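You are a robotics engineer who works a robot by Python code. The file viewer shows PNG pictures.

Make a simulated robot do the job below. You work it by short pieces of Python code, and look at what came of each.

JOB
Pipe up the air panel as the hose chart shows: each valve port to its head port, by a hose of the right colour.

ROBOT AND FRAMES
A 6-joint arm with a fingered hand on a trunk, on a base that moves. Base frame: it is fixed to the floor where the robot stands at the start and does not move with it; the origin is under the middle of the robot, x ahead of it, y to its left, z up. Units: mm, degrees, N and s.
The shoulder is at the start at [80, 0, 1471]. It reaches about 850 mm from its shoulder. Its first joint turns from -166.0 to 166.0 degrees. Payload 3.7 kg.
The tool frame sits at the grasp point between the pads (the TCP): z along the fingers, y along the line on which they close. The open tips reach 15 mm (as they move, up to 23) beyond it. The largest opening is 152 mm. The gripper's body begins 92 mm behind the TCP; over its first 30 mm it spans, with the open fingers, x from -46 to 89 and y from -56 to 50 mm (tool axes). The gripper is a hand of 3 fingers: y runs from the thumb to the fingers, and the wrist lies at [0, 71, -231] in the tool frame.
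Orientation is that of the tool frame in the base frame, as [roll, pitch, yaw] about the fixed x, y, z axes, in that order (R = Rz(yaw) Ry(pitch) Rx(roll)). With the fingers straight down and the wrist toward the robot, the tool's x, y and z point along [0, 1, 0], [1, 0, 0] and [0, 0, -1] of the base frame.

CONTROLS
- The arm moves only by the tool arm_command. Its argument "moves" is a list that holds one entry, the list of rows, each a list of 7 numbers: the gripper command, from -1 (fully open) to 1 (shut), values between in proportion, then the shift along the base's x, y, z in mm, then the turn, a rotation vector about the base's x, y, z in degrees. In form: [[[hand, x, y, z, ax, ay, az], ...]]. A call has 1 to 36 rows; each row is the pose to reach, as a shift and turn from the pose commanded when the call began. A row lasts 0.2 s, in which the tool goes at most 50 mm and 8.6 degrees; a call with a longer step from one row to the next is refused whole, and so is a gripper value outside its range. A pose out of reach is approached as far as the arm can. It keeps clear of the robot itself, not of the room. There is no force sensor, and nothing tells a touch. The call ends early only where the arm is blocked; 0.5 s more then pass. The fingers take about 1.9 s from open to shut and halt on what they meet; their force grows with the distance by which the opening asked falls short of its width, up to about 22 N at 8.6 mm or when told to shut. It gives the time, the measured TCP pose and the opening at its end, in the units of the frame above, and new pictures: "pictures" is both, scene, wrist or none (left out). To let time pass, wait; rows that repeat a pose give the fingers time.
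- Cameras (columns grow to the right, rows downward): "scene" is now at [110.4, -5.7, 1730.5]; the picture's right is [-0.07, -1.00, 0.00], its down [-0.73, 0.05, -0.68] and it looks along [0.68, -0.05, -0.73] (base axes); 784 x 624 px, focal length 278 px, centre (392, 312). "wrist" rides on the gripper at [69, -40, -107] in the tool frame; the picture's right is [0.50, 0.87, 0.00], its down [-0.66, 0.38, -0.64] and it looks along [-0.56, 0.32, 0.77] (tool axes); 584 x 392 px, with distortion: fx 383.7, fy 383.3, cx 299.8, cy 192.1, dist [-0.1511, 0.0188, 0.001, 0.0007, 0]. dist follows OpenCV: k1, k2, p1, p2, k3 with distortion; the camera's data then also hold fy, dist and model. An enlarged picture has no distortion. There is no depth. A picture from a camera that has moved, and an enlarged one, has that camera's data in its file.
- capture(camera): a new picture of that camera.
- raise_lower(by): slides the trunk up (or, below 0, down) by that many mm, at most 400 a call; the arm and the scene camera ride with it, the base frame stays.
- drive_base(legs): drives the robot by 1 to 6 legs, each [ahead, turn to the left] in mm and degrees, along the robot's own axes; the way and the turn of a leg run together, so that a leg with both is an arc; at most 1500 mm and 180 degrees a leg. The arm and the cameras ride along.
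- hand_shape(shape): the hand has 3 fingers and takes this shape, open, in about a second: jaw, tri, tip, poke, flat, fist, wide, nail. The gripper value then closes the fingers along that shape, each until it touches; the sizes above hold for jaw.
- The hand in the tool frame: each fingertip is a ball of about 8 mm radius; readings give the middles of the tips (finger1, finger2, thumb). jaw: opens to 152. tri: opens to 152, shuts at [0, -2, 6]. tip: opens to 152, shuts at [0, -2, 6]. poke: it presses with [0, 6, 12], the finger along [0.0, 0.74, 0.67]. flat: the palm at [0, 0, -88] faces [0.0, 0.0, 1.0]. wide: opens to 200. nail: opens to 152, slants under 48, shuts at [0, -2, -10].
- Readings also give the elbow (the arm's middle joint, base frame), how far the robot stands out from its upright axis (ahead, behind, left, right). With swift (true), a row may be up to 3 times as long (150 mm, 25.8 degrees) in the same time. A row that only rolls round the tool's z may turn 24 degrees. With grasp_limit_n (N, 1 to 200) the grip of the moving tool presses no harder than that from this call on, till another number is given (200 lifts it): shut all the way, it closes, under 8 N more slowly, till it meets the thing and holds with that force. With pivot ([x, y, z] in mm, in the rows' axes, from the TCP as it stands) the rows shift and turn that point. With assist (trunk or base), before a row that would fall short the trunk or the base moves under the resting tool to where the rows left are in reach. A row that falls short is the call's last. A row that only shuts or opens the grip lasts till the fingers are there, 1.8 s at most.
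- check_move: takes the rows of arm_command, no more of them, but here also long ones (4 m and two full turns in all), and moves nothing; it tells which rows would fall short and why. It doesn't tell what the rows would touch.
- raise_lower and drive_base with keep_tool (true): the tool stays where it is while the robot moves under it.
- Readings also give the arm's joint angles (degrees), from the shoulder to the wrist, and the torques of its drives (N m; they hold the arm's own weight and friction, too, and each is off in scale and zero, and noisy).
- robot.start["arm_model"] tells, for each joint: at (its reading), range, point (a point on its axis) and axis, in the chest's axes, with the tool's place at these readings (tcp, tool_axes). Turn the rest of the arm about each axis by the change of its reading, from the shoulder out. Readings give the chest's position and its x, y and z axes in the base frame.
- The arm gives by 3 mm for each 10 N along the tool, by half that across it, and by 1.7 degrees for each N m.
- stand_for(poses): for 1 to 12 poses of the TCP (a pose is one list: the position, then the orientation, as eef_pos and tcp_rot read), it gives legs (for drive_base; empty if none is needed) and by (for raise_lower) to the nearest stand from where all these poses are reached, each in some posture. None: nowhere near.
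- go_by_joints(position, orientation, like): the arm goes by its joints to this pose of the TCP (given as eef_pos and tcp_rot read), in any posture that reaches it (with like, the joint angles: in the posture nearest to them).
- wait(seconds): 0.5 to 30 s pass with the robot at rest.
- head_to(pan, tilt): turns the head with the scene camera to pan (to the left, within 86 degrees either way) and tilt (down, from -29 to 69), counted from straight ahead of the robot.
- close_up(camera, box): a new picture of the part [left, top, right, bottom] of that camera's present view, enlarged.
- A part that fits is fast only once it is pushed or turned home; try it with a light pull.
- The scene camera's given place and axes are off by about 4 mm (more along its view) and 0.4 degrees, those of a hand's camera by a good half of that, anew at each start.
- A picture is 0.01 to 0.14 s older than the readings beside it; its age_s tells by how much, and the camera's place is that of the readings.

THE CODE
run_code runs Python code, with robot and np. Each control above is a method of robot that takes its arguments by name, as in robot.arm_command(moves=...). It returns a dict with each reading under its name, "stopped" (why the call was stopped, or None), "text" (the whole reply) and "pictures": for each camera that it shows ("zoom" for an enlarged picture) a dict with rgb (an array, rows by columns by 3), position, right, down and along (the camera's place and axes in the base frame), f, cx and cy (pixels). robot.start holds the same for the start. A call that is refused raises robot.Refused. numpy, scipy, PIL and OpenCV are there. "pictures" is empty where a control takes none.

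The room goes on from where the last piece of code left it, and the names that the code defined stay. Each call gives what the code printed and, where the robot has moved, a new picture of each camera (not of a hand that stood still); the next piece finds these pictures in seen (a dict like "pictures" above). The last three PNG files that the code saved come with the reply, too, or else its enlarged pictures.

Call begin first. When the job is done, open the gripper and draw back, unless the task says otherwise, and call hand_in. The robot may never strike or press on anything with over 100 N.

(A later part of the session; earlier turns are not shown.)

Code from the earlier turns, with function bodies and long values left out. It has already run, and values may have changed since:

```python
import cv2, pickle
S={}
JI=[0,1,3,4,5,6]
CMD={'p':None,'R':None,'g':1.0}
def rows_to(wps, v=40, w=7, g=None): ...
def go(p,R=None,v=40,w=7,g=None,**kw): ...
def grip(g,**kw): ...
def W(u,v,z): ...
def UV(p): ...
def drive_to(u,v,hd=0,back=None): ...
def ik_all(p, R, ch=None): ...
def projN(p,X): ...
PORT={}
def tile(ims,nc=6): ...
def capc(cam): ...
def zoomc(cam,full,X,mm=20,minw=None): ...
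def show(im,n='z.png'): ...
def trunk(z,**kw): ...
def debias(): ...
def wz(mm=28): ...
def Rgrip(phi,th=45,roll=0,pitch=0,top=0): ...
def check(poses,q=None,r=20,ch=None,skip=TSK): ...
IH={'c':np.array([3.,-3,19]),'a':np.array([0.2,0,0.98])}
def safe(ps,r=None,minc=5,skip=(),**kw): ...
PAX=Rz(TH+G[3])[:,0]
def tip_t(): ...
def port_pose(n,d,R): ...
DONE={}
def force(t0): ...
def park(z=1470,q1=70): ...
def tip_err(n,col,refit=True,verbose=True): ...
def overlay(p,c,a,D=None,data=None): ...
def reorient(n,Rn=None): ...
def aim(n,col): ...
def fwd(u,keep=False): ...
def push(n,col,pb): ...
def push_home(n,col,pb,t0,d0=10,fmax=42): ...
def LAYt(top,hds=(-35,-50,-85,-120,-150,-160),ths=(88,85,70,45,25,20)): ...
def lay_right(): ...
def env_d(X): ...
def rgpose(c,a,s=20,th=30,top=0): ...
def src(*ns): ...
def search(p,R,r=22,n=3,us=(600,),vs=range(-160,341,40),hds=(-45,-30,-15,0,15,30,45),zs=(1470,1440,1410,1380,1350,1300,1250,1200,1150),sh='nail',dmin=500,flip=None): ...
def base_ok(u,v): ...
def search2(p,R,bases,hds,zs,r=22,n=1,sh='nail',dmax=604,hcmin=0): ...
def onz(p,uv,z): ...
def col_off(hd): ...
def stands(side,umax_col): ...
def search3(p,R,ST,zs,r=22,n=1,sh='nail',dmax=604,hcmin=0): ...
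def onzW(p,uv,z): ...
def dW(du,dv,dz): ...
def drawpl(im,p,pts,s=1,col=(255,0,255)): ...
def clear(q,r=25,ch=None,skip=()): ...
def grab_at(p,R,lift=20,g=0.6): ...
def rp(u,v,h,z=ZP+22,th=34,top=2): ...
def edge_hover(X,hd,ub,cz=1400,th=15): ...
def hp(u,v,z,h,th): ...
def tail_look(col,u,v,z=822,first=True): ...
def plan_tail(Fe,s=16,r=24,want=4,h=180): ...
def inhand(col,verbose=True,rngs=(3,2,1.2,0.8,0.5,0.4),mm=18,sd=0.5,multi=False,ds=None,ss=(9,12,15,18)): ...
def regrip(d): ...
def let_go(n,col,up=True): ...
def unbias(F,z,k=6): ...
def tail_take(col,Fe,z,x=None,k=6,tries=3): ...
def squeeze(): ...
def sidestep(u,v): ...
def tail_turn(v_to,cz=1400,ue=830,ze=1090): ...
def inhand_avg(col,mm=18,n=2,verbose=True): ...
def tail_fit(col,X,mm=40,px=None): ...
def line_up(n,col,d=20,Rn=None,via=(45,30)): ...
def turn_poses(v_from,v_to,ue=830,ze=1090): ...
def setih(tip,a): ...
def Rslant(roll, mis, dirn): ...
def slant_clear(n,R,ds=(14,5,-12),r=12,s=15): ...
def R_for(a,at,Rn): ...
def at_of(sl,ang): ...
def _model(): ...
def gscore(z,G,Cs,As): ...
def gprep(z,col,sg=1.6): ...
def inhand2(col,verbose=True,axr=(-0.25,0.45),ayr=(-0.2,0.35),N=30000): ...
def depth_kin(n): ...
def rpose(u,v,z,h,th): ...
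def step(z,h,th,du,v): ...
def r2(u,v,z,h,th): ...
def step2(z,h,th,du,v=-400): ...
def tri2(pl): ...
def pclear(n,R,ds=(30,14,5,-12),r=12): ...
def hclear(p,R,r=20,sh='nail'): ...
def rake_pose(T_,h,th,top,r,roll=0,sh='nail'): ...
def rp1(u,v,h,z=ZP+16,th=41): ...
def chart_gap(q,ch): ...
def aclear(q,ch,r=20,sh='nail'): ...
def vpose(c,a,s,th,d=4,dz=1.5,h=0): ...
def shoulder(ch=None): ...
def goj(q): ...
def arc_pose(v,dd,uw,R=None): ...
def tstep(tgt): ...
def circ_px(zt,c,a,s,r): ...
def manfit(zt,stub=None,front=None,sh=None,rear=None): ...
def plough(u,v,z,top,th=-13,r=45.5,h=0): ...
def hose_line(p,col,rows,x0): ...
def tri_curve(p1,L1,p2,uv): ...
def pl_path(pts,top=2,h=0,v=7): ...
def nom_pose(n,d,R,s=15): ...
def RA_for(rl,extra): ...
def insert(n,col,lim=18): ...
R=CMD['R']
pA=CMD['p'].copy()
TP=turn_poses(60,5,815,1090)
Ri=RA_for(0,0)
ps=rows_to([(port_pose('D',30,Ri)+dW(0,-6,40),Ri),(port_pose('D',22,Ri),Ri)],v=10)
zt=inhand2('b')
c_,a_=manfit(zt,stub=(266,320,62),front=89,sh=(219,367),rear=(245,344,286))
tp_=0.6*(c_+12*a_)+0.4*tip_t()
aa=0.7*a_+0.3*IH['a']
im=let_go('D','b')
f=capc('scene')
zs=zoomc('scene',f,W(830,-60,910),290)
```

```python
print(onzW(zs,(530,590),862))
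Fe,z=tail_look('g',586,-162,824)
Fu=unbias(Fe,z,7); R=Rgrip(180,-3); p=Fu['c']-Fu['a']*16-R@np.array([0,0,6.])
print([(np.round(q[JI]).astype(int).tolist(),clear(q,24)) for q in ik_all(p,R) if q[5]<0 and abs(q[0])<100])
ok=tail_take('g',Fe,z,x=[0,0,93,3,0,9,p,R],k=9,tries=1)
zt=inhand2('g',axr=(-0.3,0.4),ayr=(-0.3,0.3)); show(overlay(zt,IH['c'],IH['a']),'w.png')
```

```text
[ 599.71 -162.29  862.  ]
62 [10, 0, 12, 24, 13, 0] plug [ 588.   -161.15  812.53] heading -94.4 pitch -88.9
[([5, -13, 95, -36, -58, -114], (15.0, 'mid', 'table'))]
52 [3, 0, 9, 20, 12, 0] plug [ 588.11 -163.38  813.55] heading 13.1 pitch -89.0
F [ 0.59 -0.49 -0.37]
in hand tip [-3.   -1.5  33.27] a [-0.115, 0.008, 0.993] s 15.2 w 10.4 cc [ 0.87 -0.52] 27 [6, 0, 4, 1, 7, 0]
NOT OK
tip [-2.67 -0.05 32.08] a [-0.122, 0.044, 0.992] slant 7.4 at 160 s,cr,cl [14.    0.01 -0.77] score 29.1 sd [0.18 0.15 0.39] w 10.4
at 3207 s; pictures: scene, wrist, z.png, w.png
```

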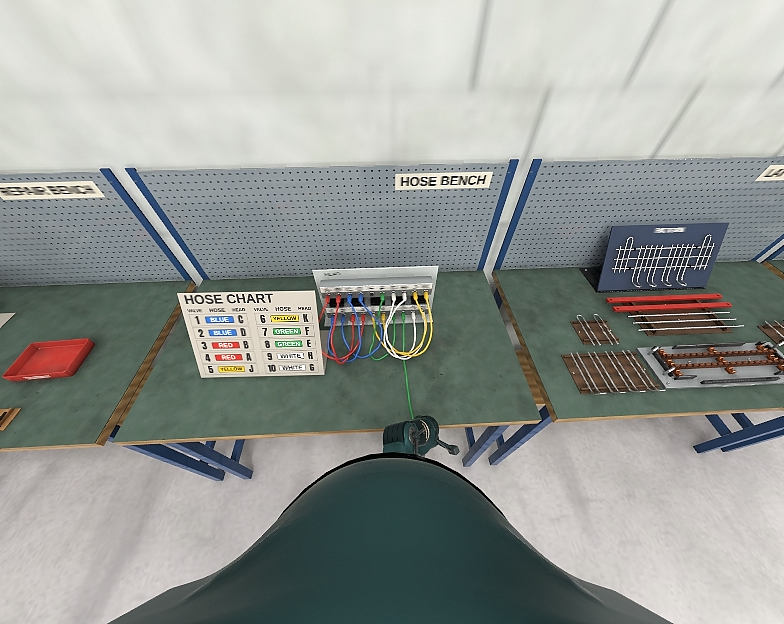

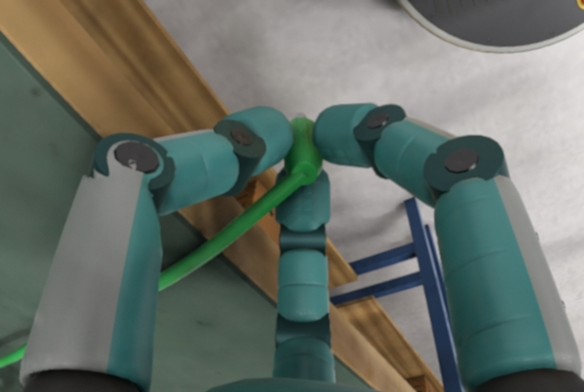

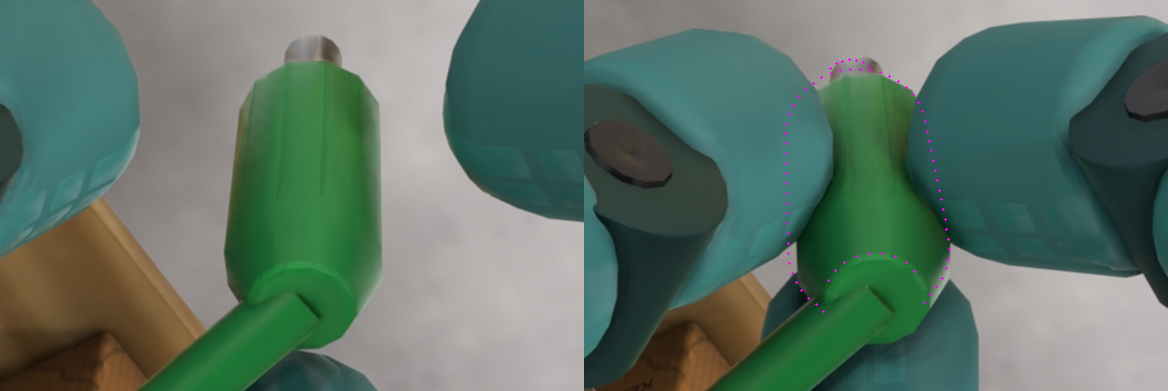

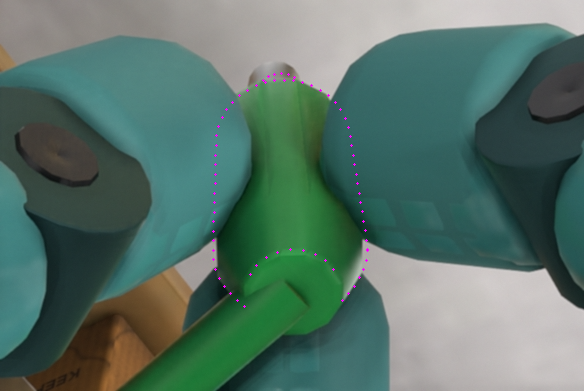

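```python
im=regrip([2.0,0.0,0.3]); squeeze(); zt=inhand2('g',axr=(-0.3,0.4),ayr=(-0.3,0.3)); show(tile([im,overlay(zt,IH['c'],IH['a'])],2))
```

```text
[[11.2, 6.4, 6.2], [-10.7, 6.9, 5.9], [-0.1, -14.2, 6.4]] 10.1 (array([ 0.08, -0.9 ]), np.float64(13.303000204048647), np.float64(6.166666666666667))
[[10.3, 6.1, 5.2], [-10.2, 5.8, 5.3], [0.4, -12.2, 5.7]] 11.0
tip [ 0.66 -0.77 30.37] a [0.027, -0.019, 0.999] slant 1.9 at -34 s,cr,cl [12.98 -0.11 -0.15] score 29.3 sd [0.15 0.13 0.29] w 11.0
at 3216 s; pictures: scene, wrist, z.png
```

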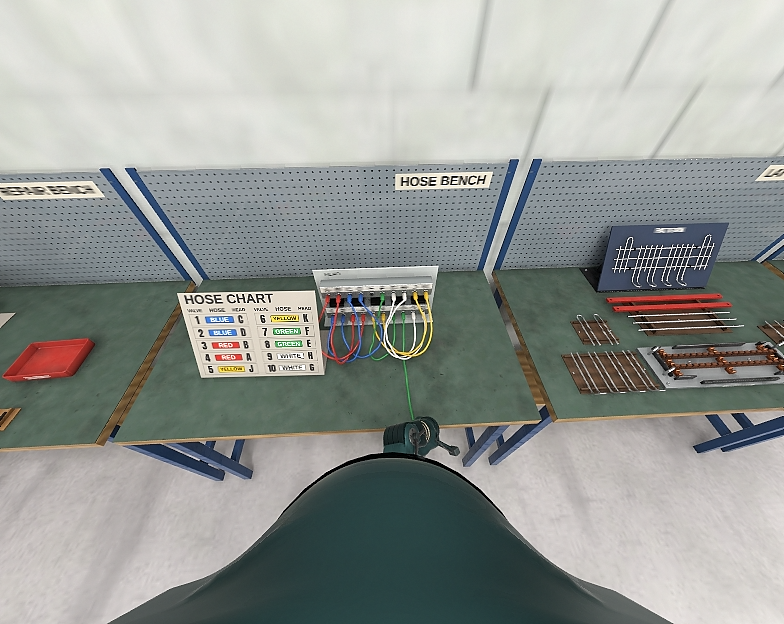

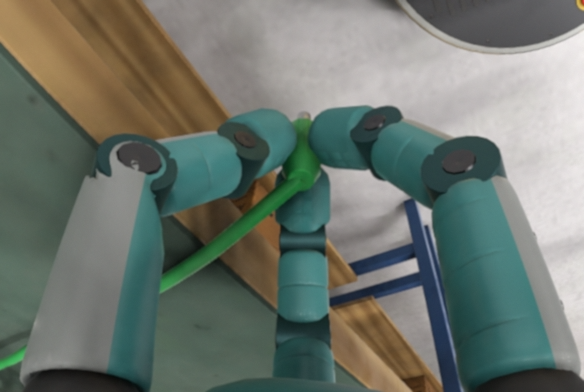

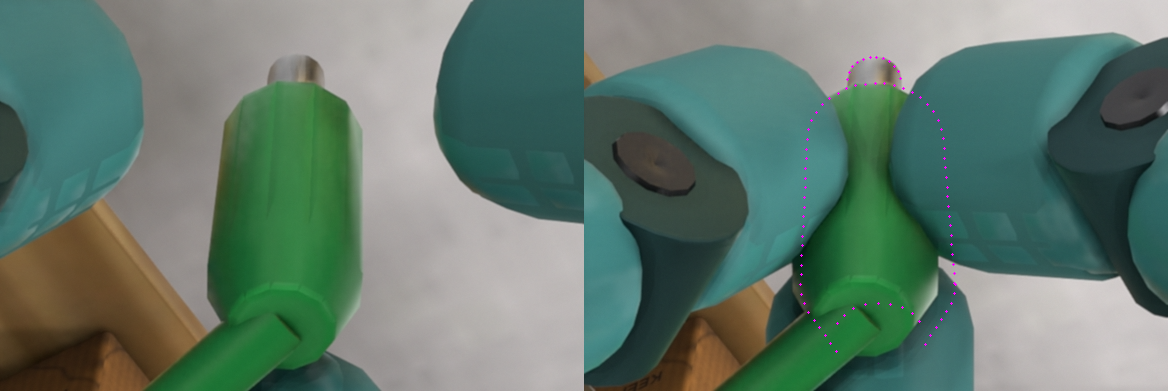

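```python
R=CMD['R']; pA=CMD['p'].copy()
safe(rows_to([(pA+dW(2,0,45),R),(pA+dW(24,5,90),R)],v=10),r=14,quiet=True)
fwd(268)
TP=turn_poses(-150,-70,815,1085); ps=rows_to(TP,v=15,w=5); print(check(ps,r=14)); safe(ps,r=14,quiet=True); print(S['grip_width'])
trunk(1390,keep_tool=True)
zt=inhand2('g'); Ri=RA_for(0,0)
safe(rows_to([(W(840,-55,1080),Ri)],v=12,w=6),r=14,quiet=True)
fwd(345); t0=np.array(S['joint torques'])
ps=rows_to([(port_pose('E',40,Ri)+dW(0,-6,38),Ri)],v=8); print(check(ps,r=12)); safe(ps,r=12,minc=5,quiet=True)
f=capc('scene'); zs=zoomc('scene',f,W(920,-110,950),190); show(zs['rgb'],'s.png'); print(S['grip_width'],force(t0))
```

```text
base uv [268.18 -69.63] hd -2.9 stop None chest z 1478.8 out [411.0, 268.0, 304.0, 304.0]
{'q': [10, -9, 104, 63, -54, -4], 'margin': 27.3, 'err': 0.0, 'clear': (115.4, 'j2', 'table'), 'jump': 3.7}
10.6
tip [ 0.82 -1.12 30.5 ] a [0.03, -0.028, 0.999] slant 2.3 at -43 s,cr,cl [13.12  0.05 -0.19] score 31.1 sd [0.27 0.2  0.42] w 10.6
base uv [345.09 -75.44] hd -3.1 stop None chest z 1393.3 out [587.0, 268.0, 304.0, 304.0]
{'q': [0, 2, 107, 45, -53, 21], 'margin': 31.3, 'err': 0.0, 'clear': (63.3, 'tip', 'topman'), 'jump': 1.6}
10.6 [-7.66 -0.5  -0.07]
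at 3236 s; pictures: scene, wrist, s.png
```

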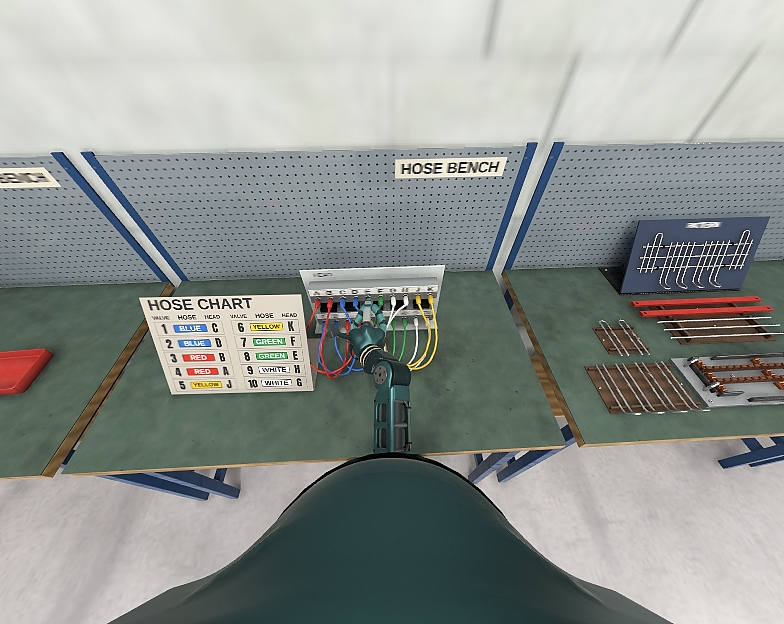

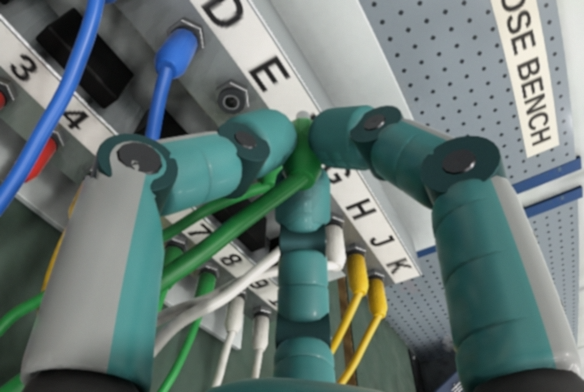

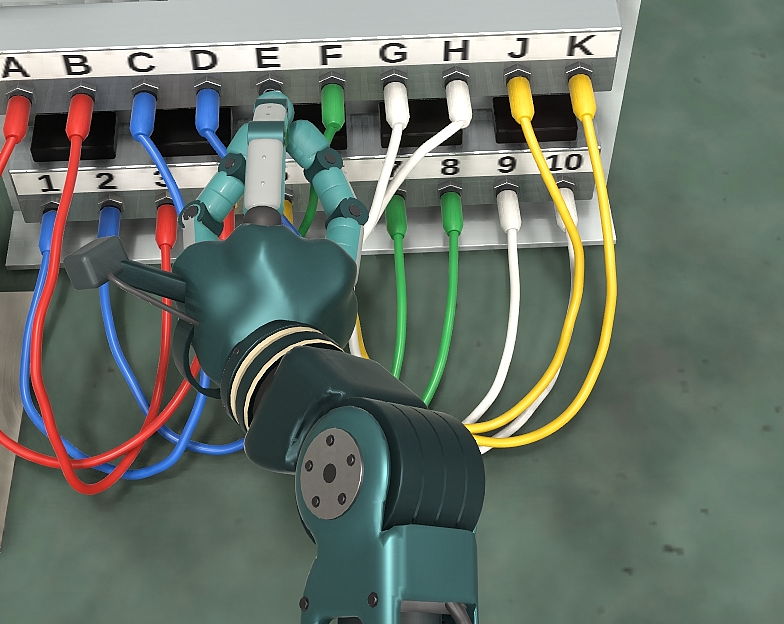

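```python
ps=rows_to([(port_pose('E',30,Ri)+dW(0,-3,22),Ri),(port_pose('E',22,Ri),Ri)],v=7); safe(ps,r=12,minc=5,quiet=True); debias()
zt=inhand2('g'); e,_,ks=tip_err('E','g',refit=False)
show(overlay(zt,IH['c'],IH['a']))
```

```text
tip [ 0.96 -1.13 30.41] a [0.039, -0.031, 0.999] slant 2.8 at -38 s,cr,cl [13.04 -0.06 -0.19] score 28.6 sd [0.25 0.25 0.43] w 10.6
rings ['E'] tip - port [-20.9    1.85   0.95] heading 0.1 pitch 0.4
at 3238 s; pictures: scene, wrist, z.png
```

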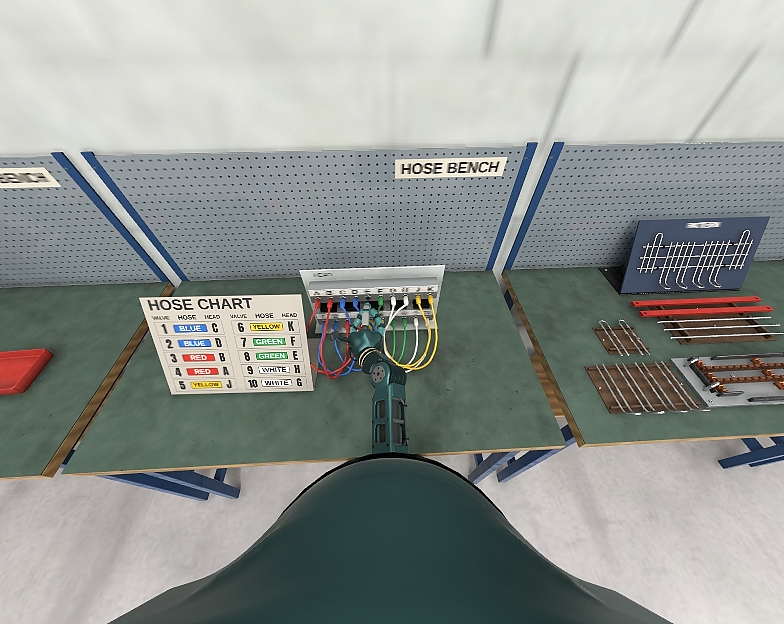

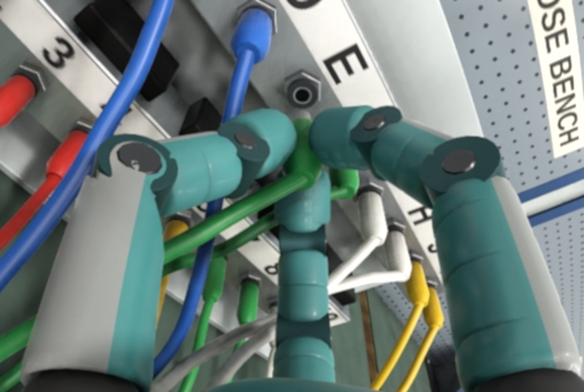

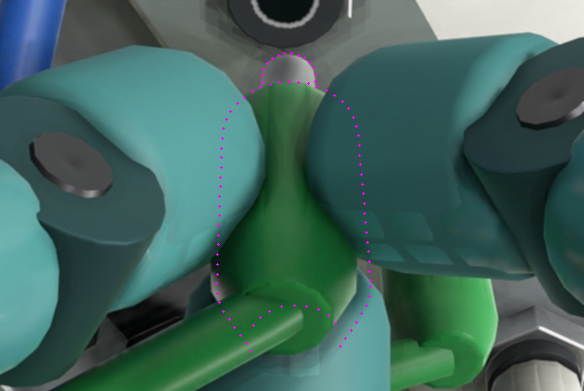

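```python
c_,a_=manfit(zt,stub=(262,316,54),front=83,sh=(210,358),rear=(236,334,280))
tp_=0.6*(c_+12*a_)+0.4*tip_t(); aa=0.7*a_+0.3*IH['a']; setih(tp_,aa[:2]/aa[2]); print(tp_,aa)
reorient('E'); pb=aim('E','g'); R=CMD['R']
go(pb-PAX*3,R,v=2.5,quiet=True)
f=capc('scene'); zs=zoomc('scene',f,PORT['E'],20); c0=projN(zs,[PORT['E']])[0].astype(int); im=zs['rgb'][max(0,c0[1]-70):c0[1]+70,c0[0]-90:c0[0]+90]
show(tile([cv2.resize(im,(584,454),interpolation=cv2.INTER_CUBIC),wz(18)['rgb']],2))
```

```text
res [ 0.8 -0.9  2.9 -4.5 -1.4  2.8  0.  -1.7  1.8 -1.9 -1.5] tip [-0.46 -0.17 32.59] a [0.01 0.01 1.  ] s 15.192007291495006
[ 0.11 -0.55 31.72] [0.02 0.   1.  ]
rings ['E'] tip - port [-11.94   1.31  -0.19] heading 0.0 pitch 0.3
rings ['E'] tip - port [-11.69  -1.91  -0.1 ] heading 0.1 pitch 0.3
at 3241 s; pictures: scene, wrist, z.png
```

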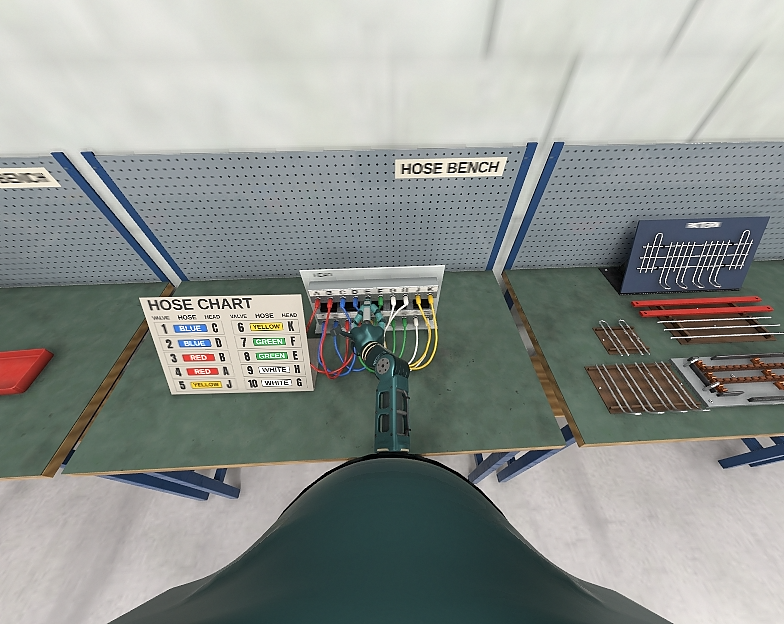

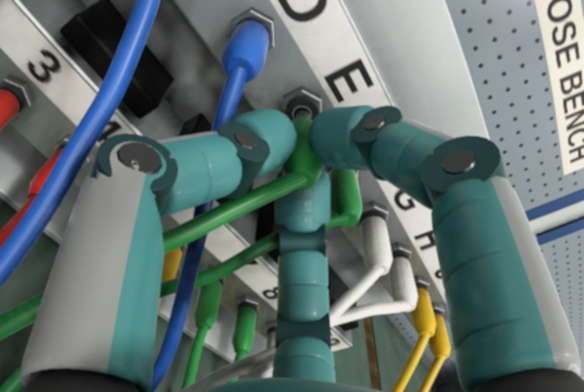

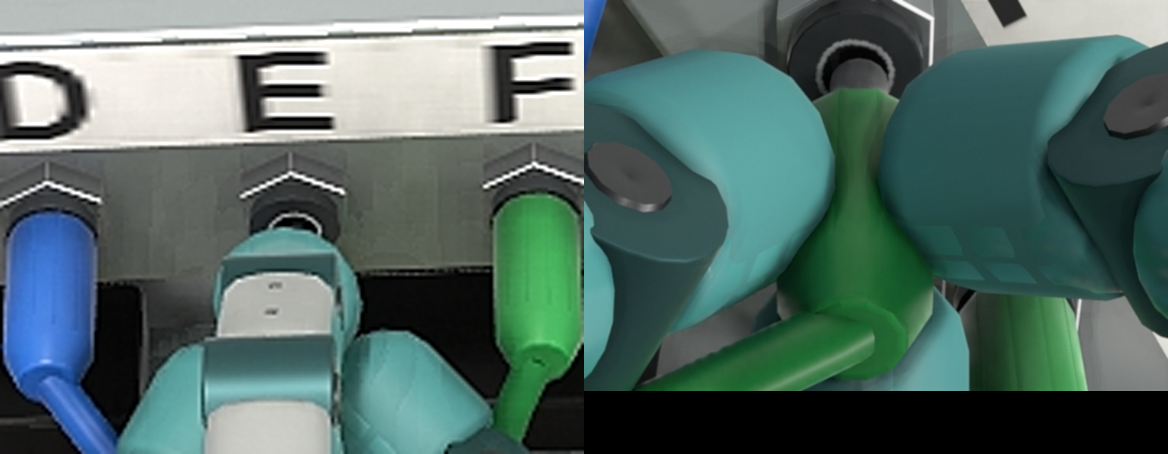

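```python
pb=pb+dW(0,0,-0.3); t1=np.array(S['joint torques']); ims=[]
for d in(0,3,6,9):
    go(pb+PAX*d,R,v=1.5,quiet=True); Fo=force(t1); e,_,ks=tip_err('E','g',refit=False,verbose=False); print(d,Fo,UV(e),ks,round(depth_kin('E'),1))
    if d>=3: ims.append(cv2.resize(wz(18)['rgb'],None,fx=0.66,fy=0.66))
    if Fo[0]<-11.5: break
show(tile(ims,3))
```

```text
0 [ 2.07  0.2  -0.42] [-0.42  0.43  0.03] [] -0.9
3 [-0.68  0.49 -1.7 ] [ 0.16 -0.03  0.08] [] -0.4
6 [-5.44  0.29 -1.02] [ 2.14 -0.05  0.53] [] 2.0
9 [-8.65 -0.16 -1.69] [ 4.28 -0.15 -0.17] [] 3.8
at 3244 s; pictures: scene, wrist, z.png
```

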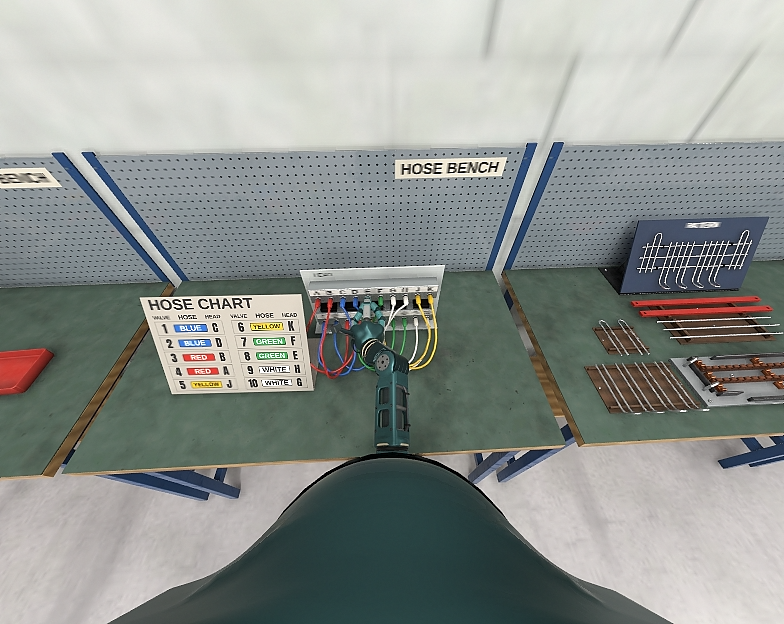

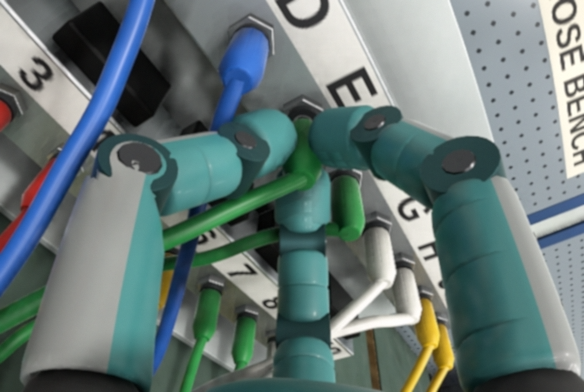

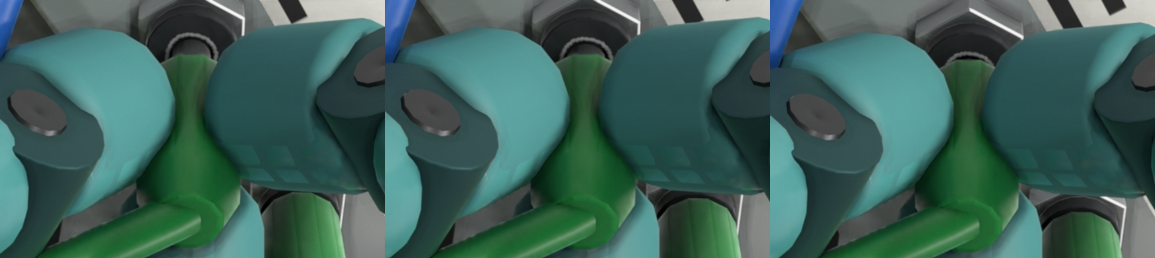

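```python
ok,im=push_home('E','g',pb,t1,d0=12,fmax=30); print(ok); show(im)
```

```text
push [(12, -13, None), (15, -18, 7.8), (18, -16, 10.4), (21, -21, 12.2), (24, -26, 12.5)]
pull F [ 8.26  2.32 -0.01] tip [10.32  0.15 -0.1 ]
True
at 3250 s; pictures: scene, wrist, z.png
```

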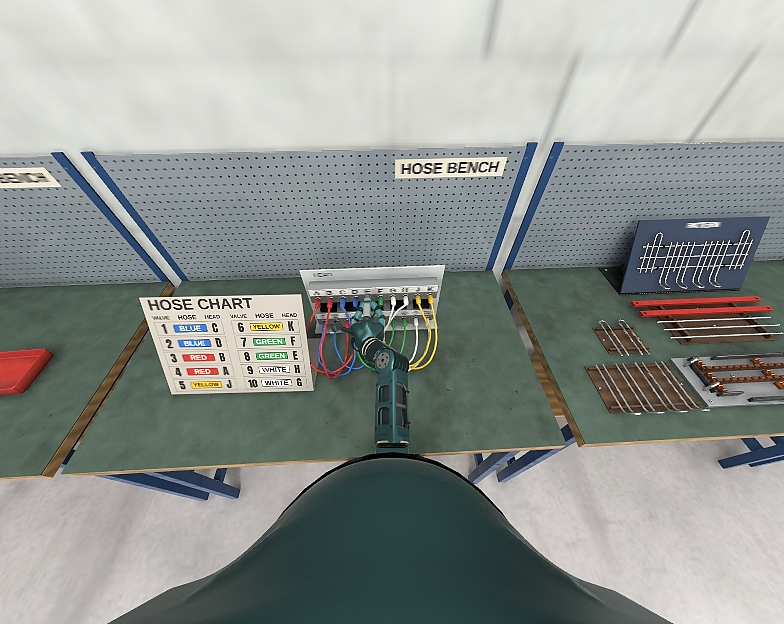

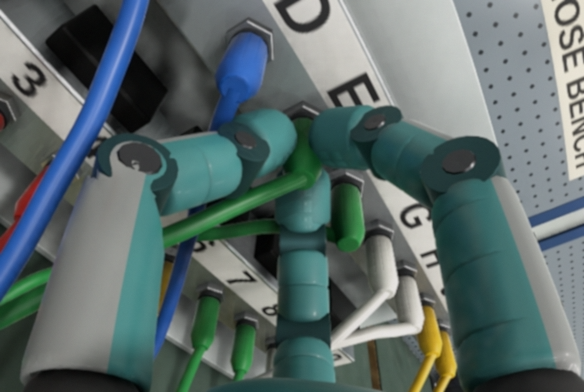

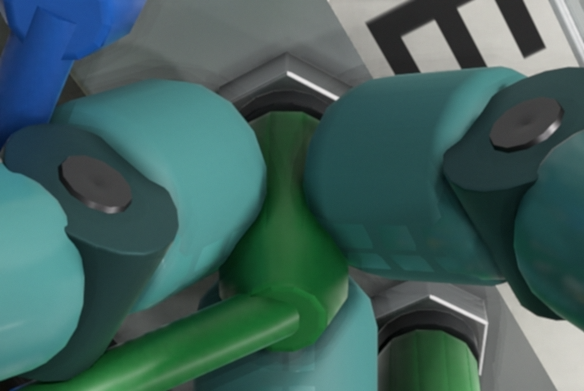

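```python
DONE['E']='g'; grip(0.66,quiet=True); pA=CMD['p'].copy(); R=CMD['R']
go(pA+dW(-28,0,3),R,v=6,quiet=True); z=zoomc('wrist',capc('wrist'),PORT['E']-PAX*12,30); im0=overlay(z,PORT['E'],PAX)
go(pA+dW(-95,0,25),R,v=8,quiet=True); im1=capc('wrist')['rgb']
go(pA+dW(-130,0,80),R,v=10,quiet=True); debias(); show(tile([im0,im1],2))
```

```text
at 3257 s; pictures: scene, wrist, z.png
```

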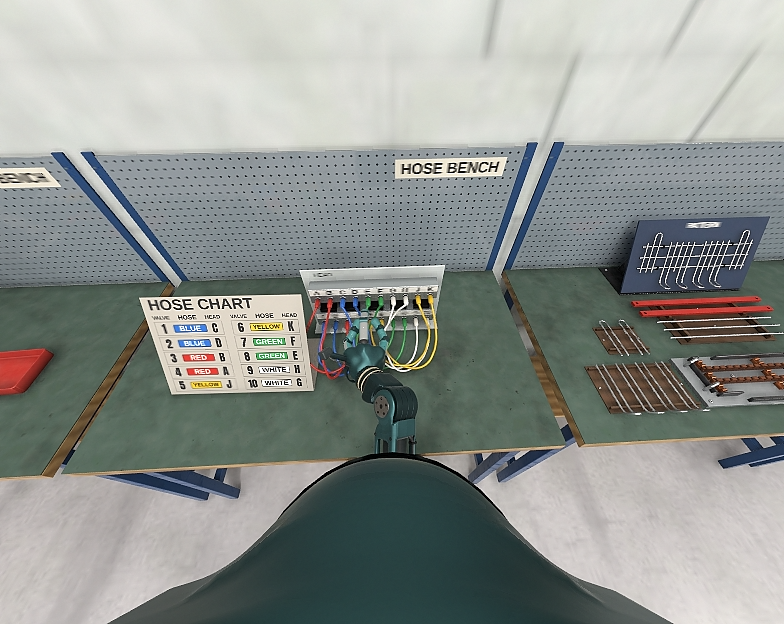

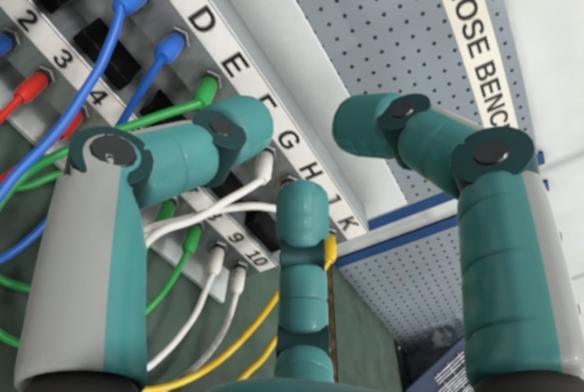

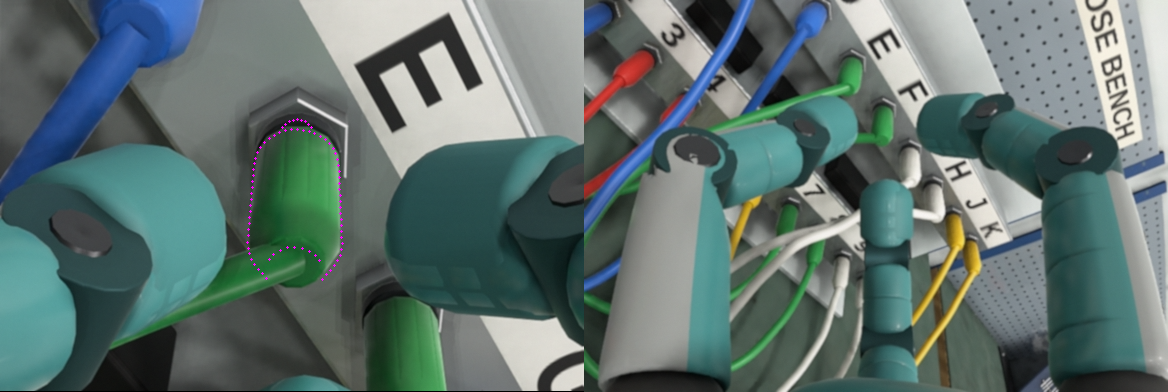

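```python
go(CMD['p']+[0,0,40],CMD['R'],v=20,quiet=True)
park(1478,65); fwd(560); trunk(1300)
f=capc('scene')
zl=zoomc('scene',f,W(1015,36,980),75); zr=zoomc('scene',f,W(1015,-154,980),75); zc=zoomc('scene',f,W(900,340,990),190)
show(zl['rgb'],'l.png'); show(zr['rgb'],'r.png'); show(zc['rgb'],'c.png')
```

```text
base uv [546.44 -88.41] hd -3.7 stop None chest z 1477.3 out [329.0, 268.0, 304.0, 485.0]
at 3269 s; pictures: scene, wrist, l.png, r.png, c.png
```

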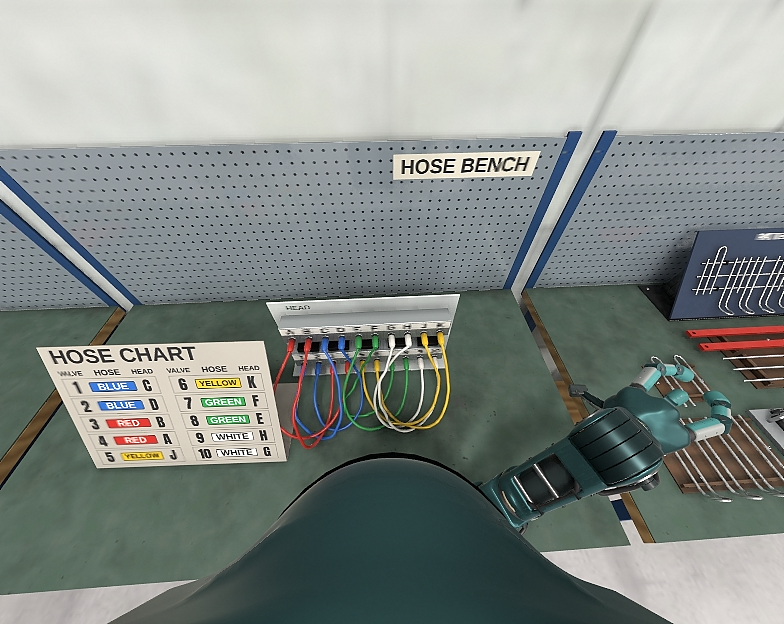

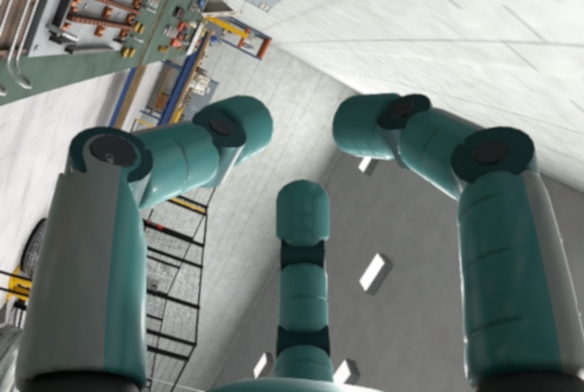

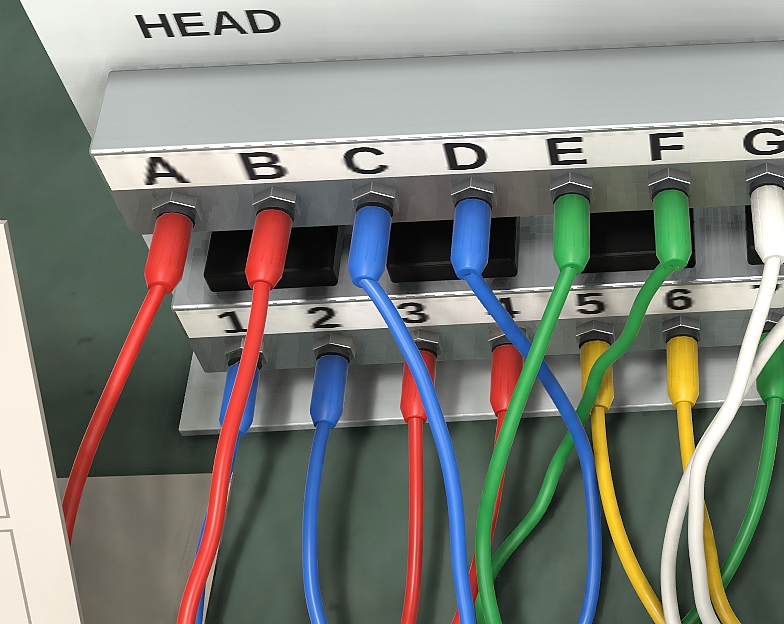

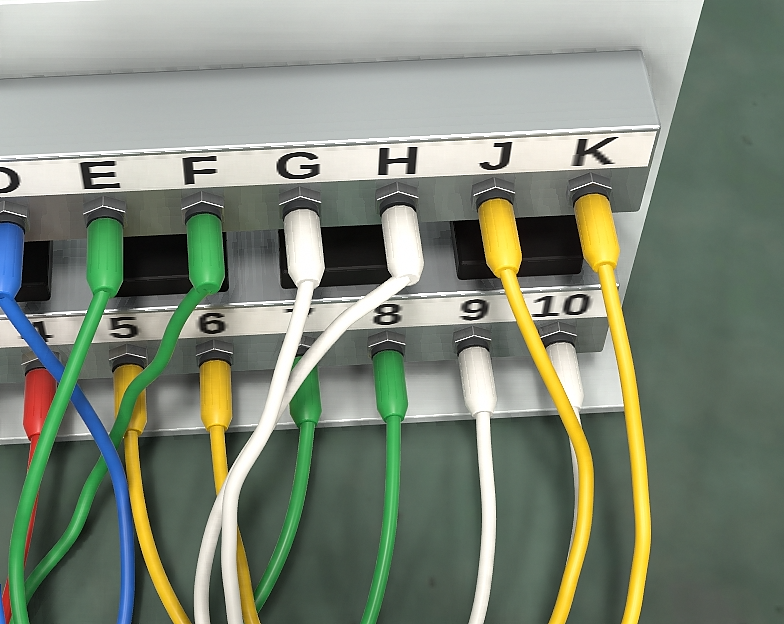

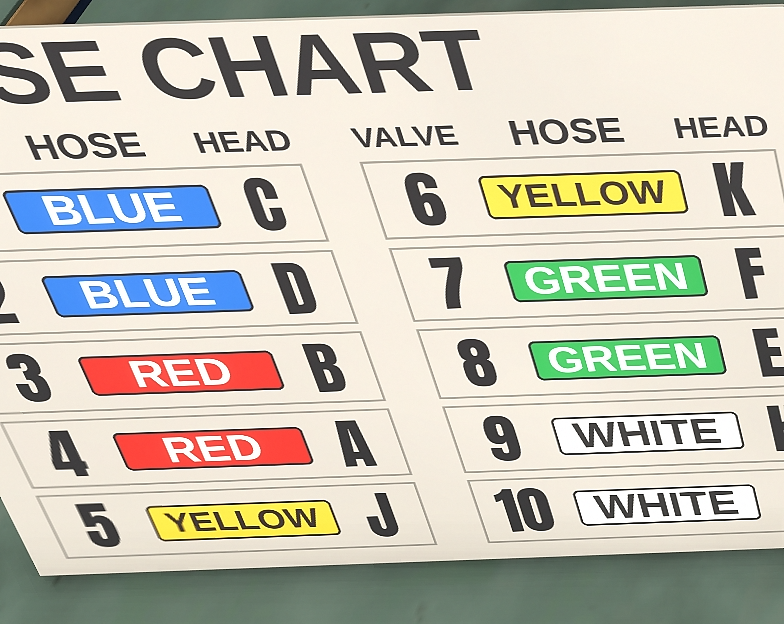

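```python
import inspect
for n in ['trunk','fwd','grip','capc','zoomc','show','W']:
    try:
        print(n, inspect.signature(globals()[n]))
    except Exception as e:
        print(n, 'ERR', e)
r=robot.wait(seconds=0.5)
print(r['text'][:1500])
```

```text
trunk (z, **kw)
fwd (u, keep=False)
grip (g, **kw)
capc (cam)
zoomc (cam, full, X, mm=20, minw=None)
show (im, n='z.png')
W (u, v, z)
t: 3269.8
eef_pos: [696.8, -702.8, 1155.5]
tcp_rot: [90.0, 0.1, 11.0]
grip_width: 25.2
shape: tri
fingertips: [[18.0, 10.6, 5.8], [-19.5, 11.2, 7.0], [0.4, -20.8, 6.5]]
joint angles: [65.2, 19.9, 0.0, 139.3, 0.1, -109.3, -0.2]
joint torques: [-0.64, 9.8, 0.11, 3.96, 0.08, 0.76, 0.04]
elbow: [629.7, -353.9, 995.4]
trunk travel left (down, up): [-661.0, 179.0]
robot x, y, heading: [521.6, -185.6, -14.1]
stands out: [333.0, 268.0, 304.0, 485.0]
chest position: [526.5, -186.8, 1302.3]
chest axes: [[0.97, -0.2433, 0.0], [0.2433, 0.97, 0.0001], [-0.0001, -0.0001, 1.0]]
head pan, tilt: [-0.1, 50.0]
at 3270 s; pictures: scene, wrist
```

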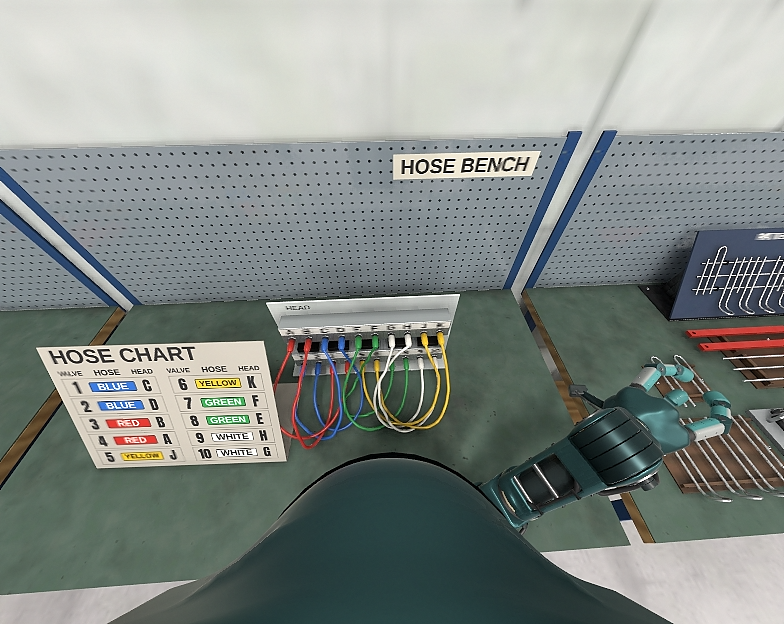

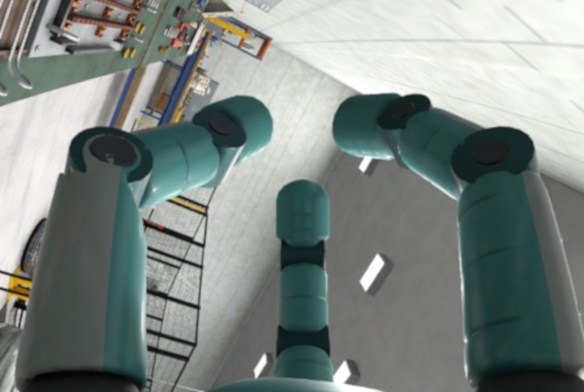

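```python
r=robot.raise_lower(by=170)
print(r['stopped'], r['eef_pos'])
r=robot.drive_base(legs=[[-100,0]])
print(r['stopped'], r['eef_pos'])
r=robot.arm_command(moves=[[[-1,0,0,0,0,0,0]]*3])
print(r['stopped'], r['eef_pos'], r['grip_width'])
r=robot.wait(seconds=2)
print(r['text'][:900])
```

```text
None [696.7, -702.4, 1323.1]
None [596.3, -676.8, 1325.6]
None [595.3, -677.9, 1325.1] 151.9
t: 3278.3
eef_pos: [595.4, -677.9, 1325.1]
tcp_rot: [90.1, 0.1, 10.5]
grip_width: 151.9
shape: tri
fingertips: [[73.0, 41.9, 6.2], [-72.8, 42.2, 5.5], [0.6, -84.8, 5.6]]
joint angles: [65.2, 20.5, 0.0, 139.6, 0.1, -110.1, -0.1]
joint torques: [-0.65, 9.97, 0.3, 3.92, 0.08, 0.75, 0.03]
elbow: [531.2, -332.7, 1159.7]
trunk travel left (down, up): [-830.0, 10.0]
robot x, y, heading: [427.2, -158.7, -14.2]
stands out: [376.0, 268.0, 304.0, 506.0]
chest position: [425.7, -161.5, 1469.5]
chest axes: [[0.9688, -0.2479, 0.0], [0.2479, 0.9688, 0.0001], [0.0, -0.0001, 1.0]]
head pan, tilt: [-0.1, 50.0]
at 3278 s; pictures: scene, wrist
```

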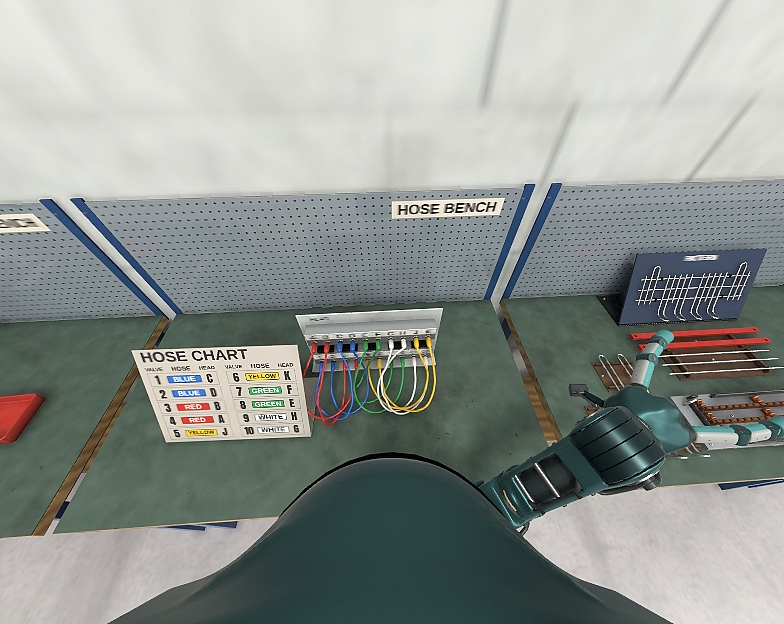

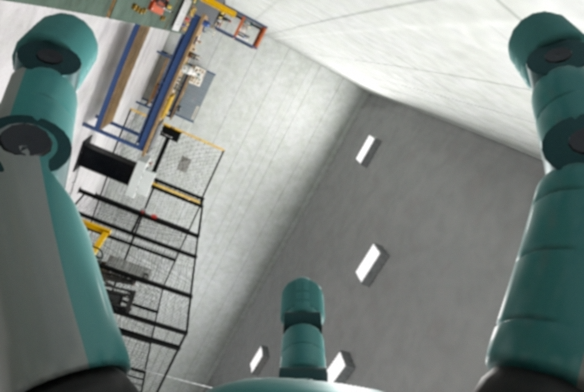

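```python
from PIL import Image
r=robot.close_up(camera='scene', box=[285,295,455,430])
Image.fromarray(r['pictures']['zoom']['rgb']).save('final_panel.png')
r=robot.close_up(camera='scene', box=[125,320,335,460])
Image.fromarray(r['pictures']['zoom']['rgb']).save('final_chart.png')
```

```text
at 3278 s; pictures: final_panel.png, final_chart.png
```

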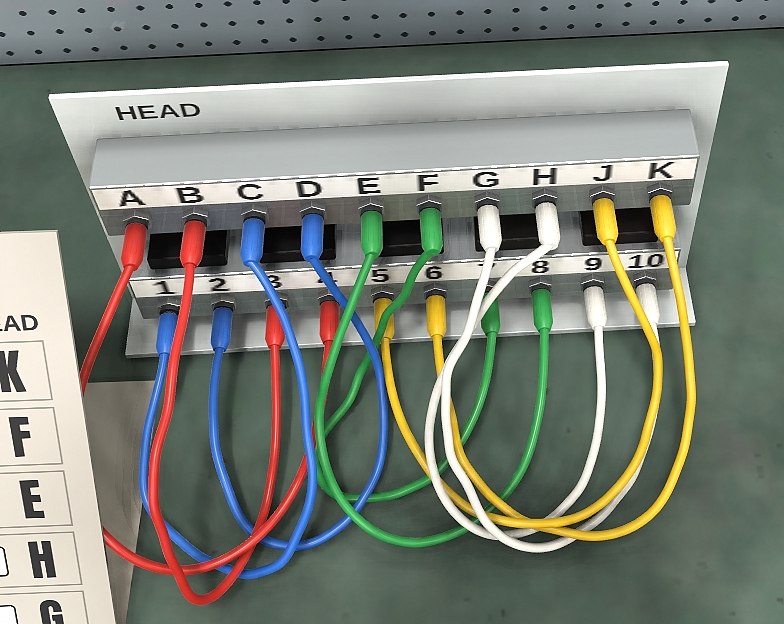

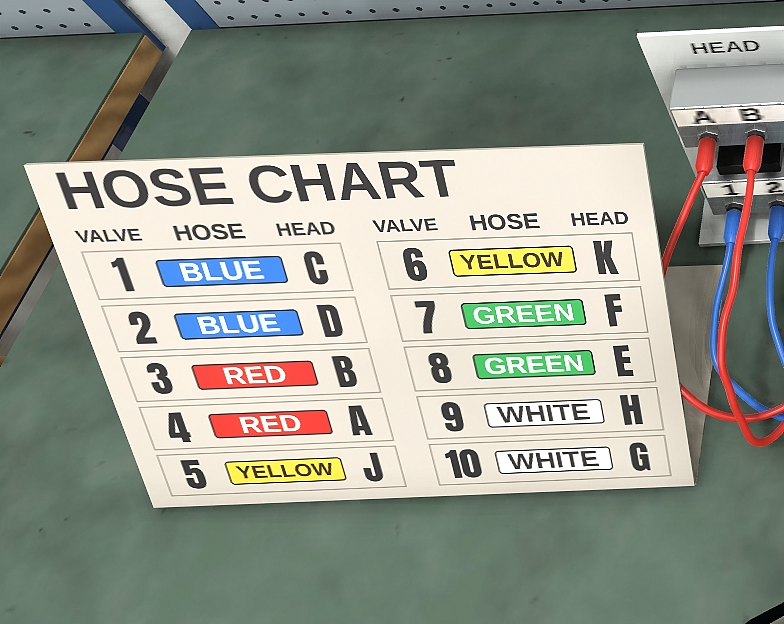

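```python
r=robot.close_up(camera='scene', box=[365,335,445,420])
im=Image.fromarray(r['pictures']['zoom']['rgb']); print(im.size)
im.resize((int(im.size[0]*1.6),int(im.size[1]*1.6)),Image.LANCZOS).save('final_white.png')
r=robot.close_up(camera='scene', box=[300,335,410,430])
im=Image.fromarray(r['pictures']['zoom']['rgb']); print(im.size)
im.resize((int(im.size[0]*1.5),int(im.size[1]*1.5)),Image.LANCZOS).save('final_left.png')
```

```text
(784, 624)
(784, 624)
at 3278 s; pictures: final_white.png, final_left.png
```

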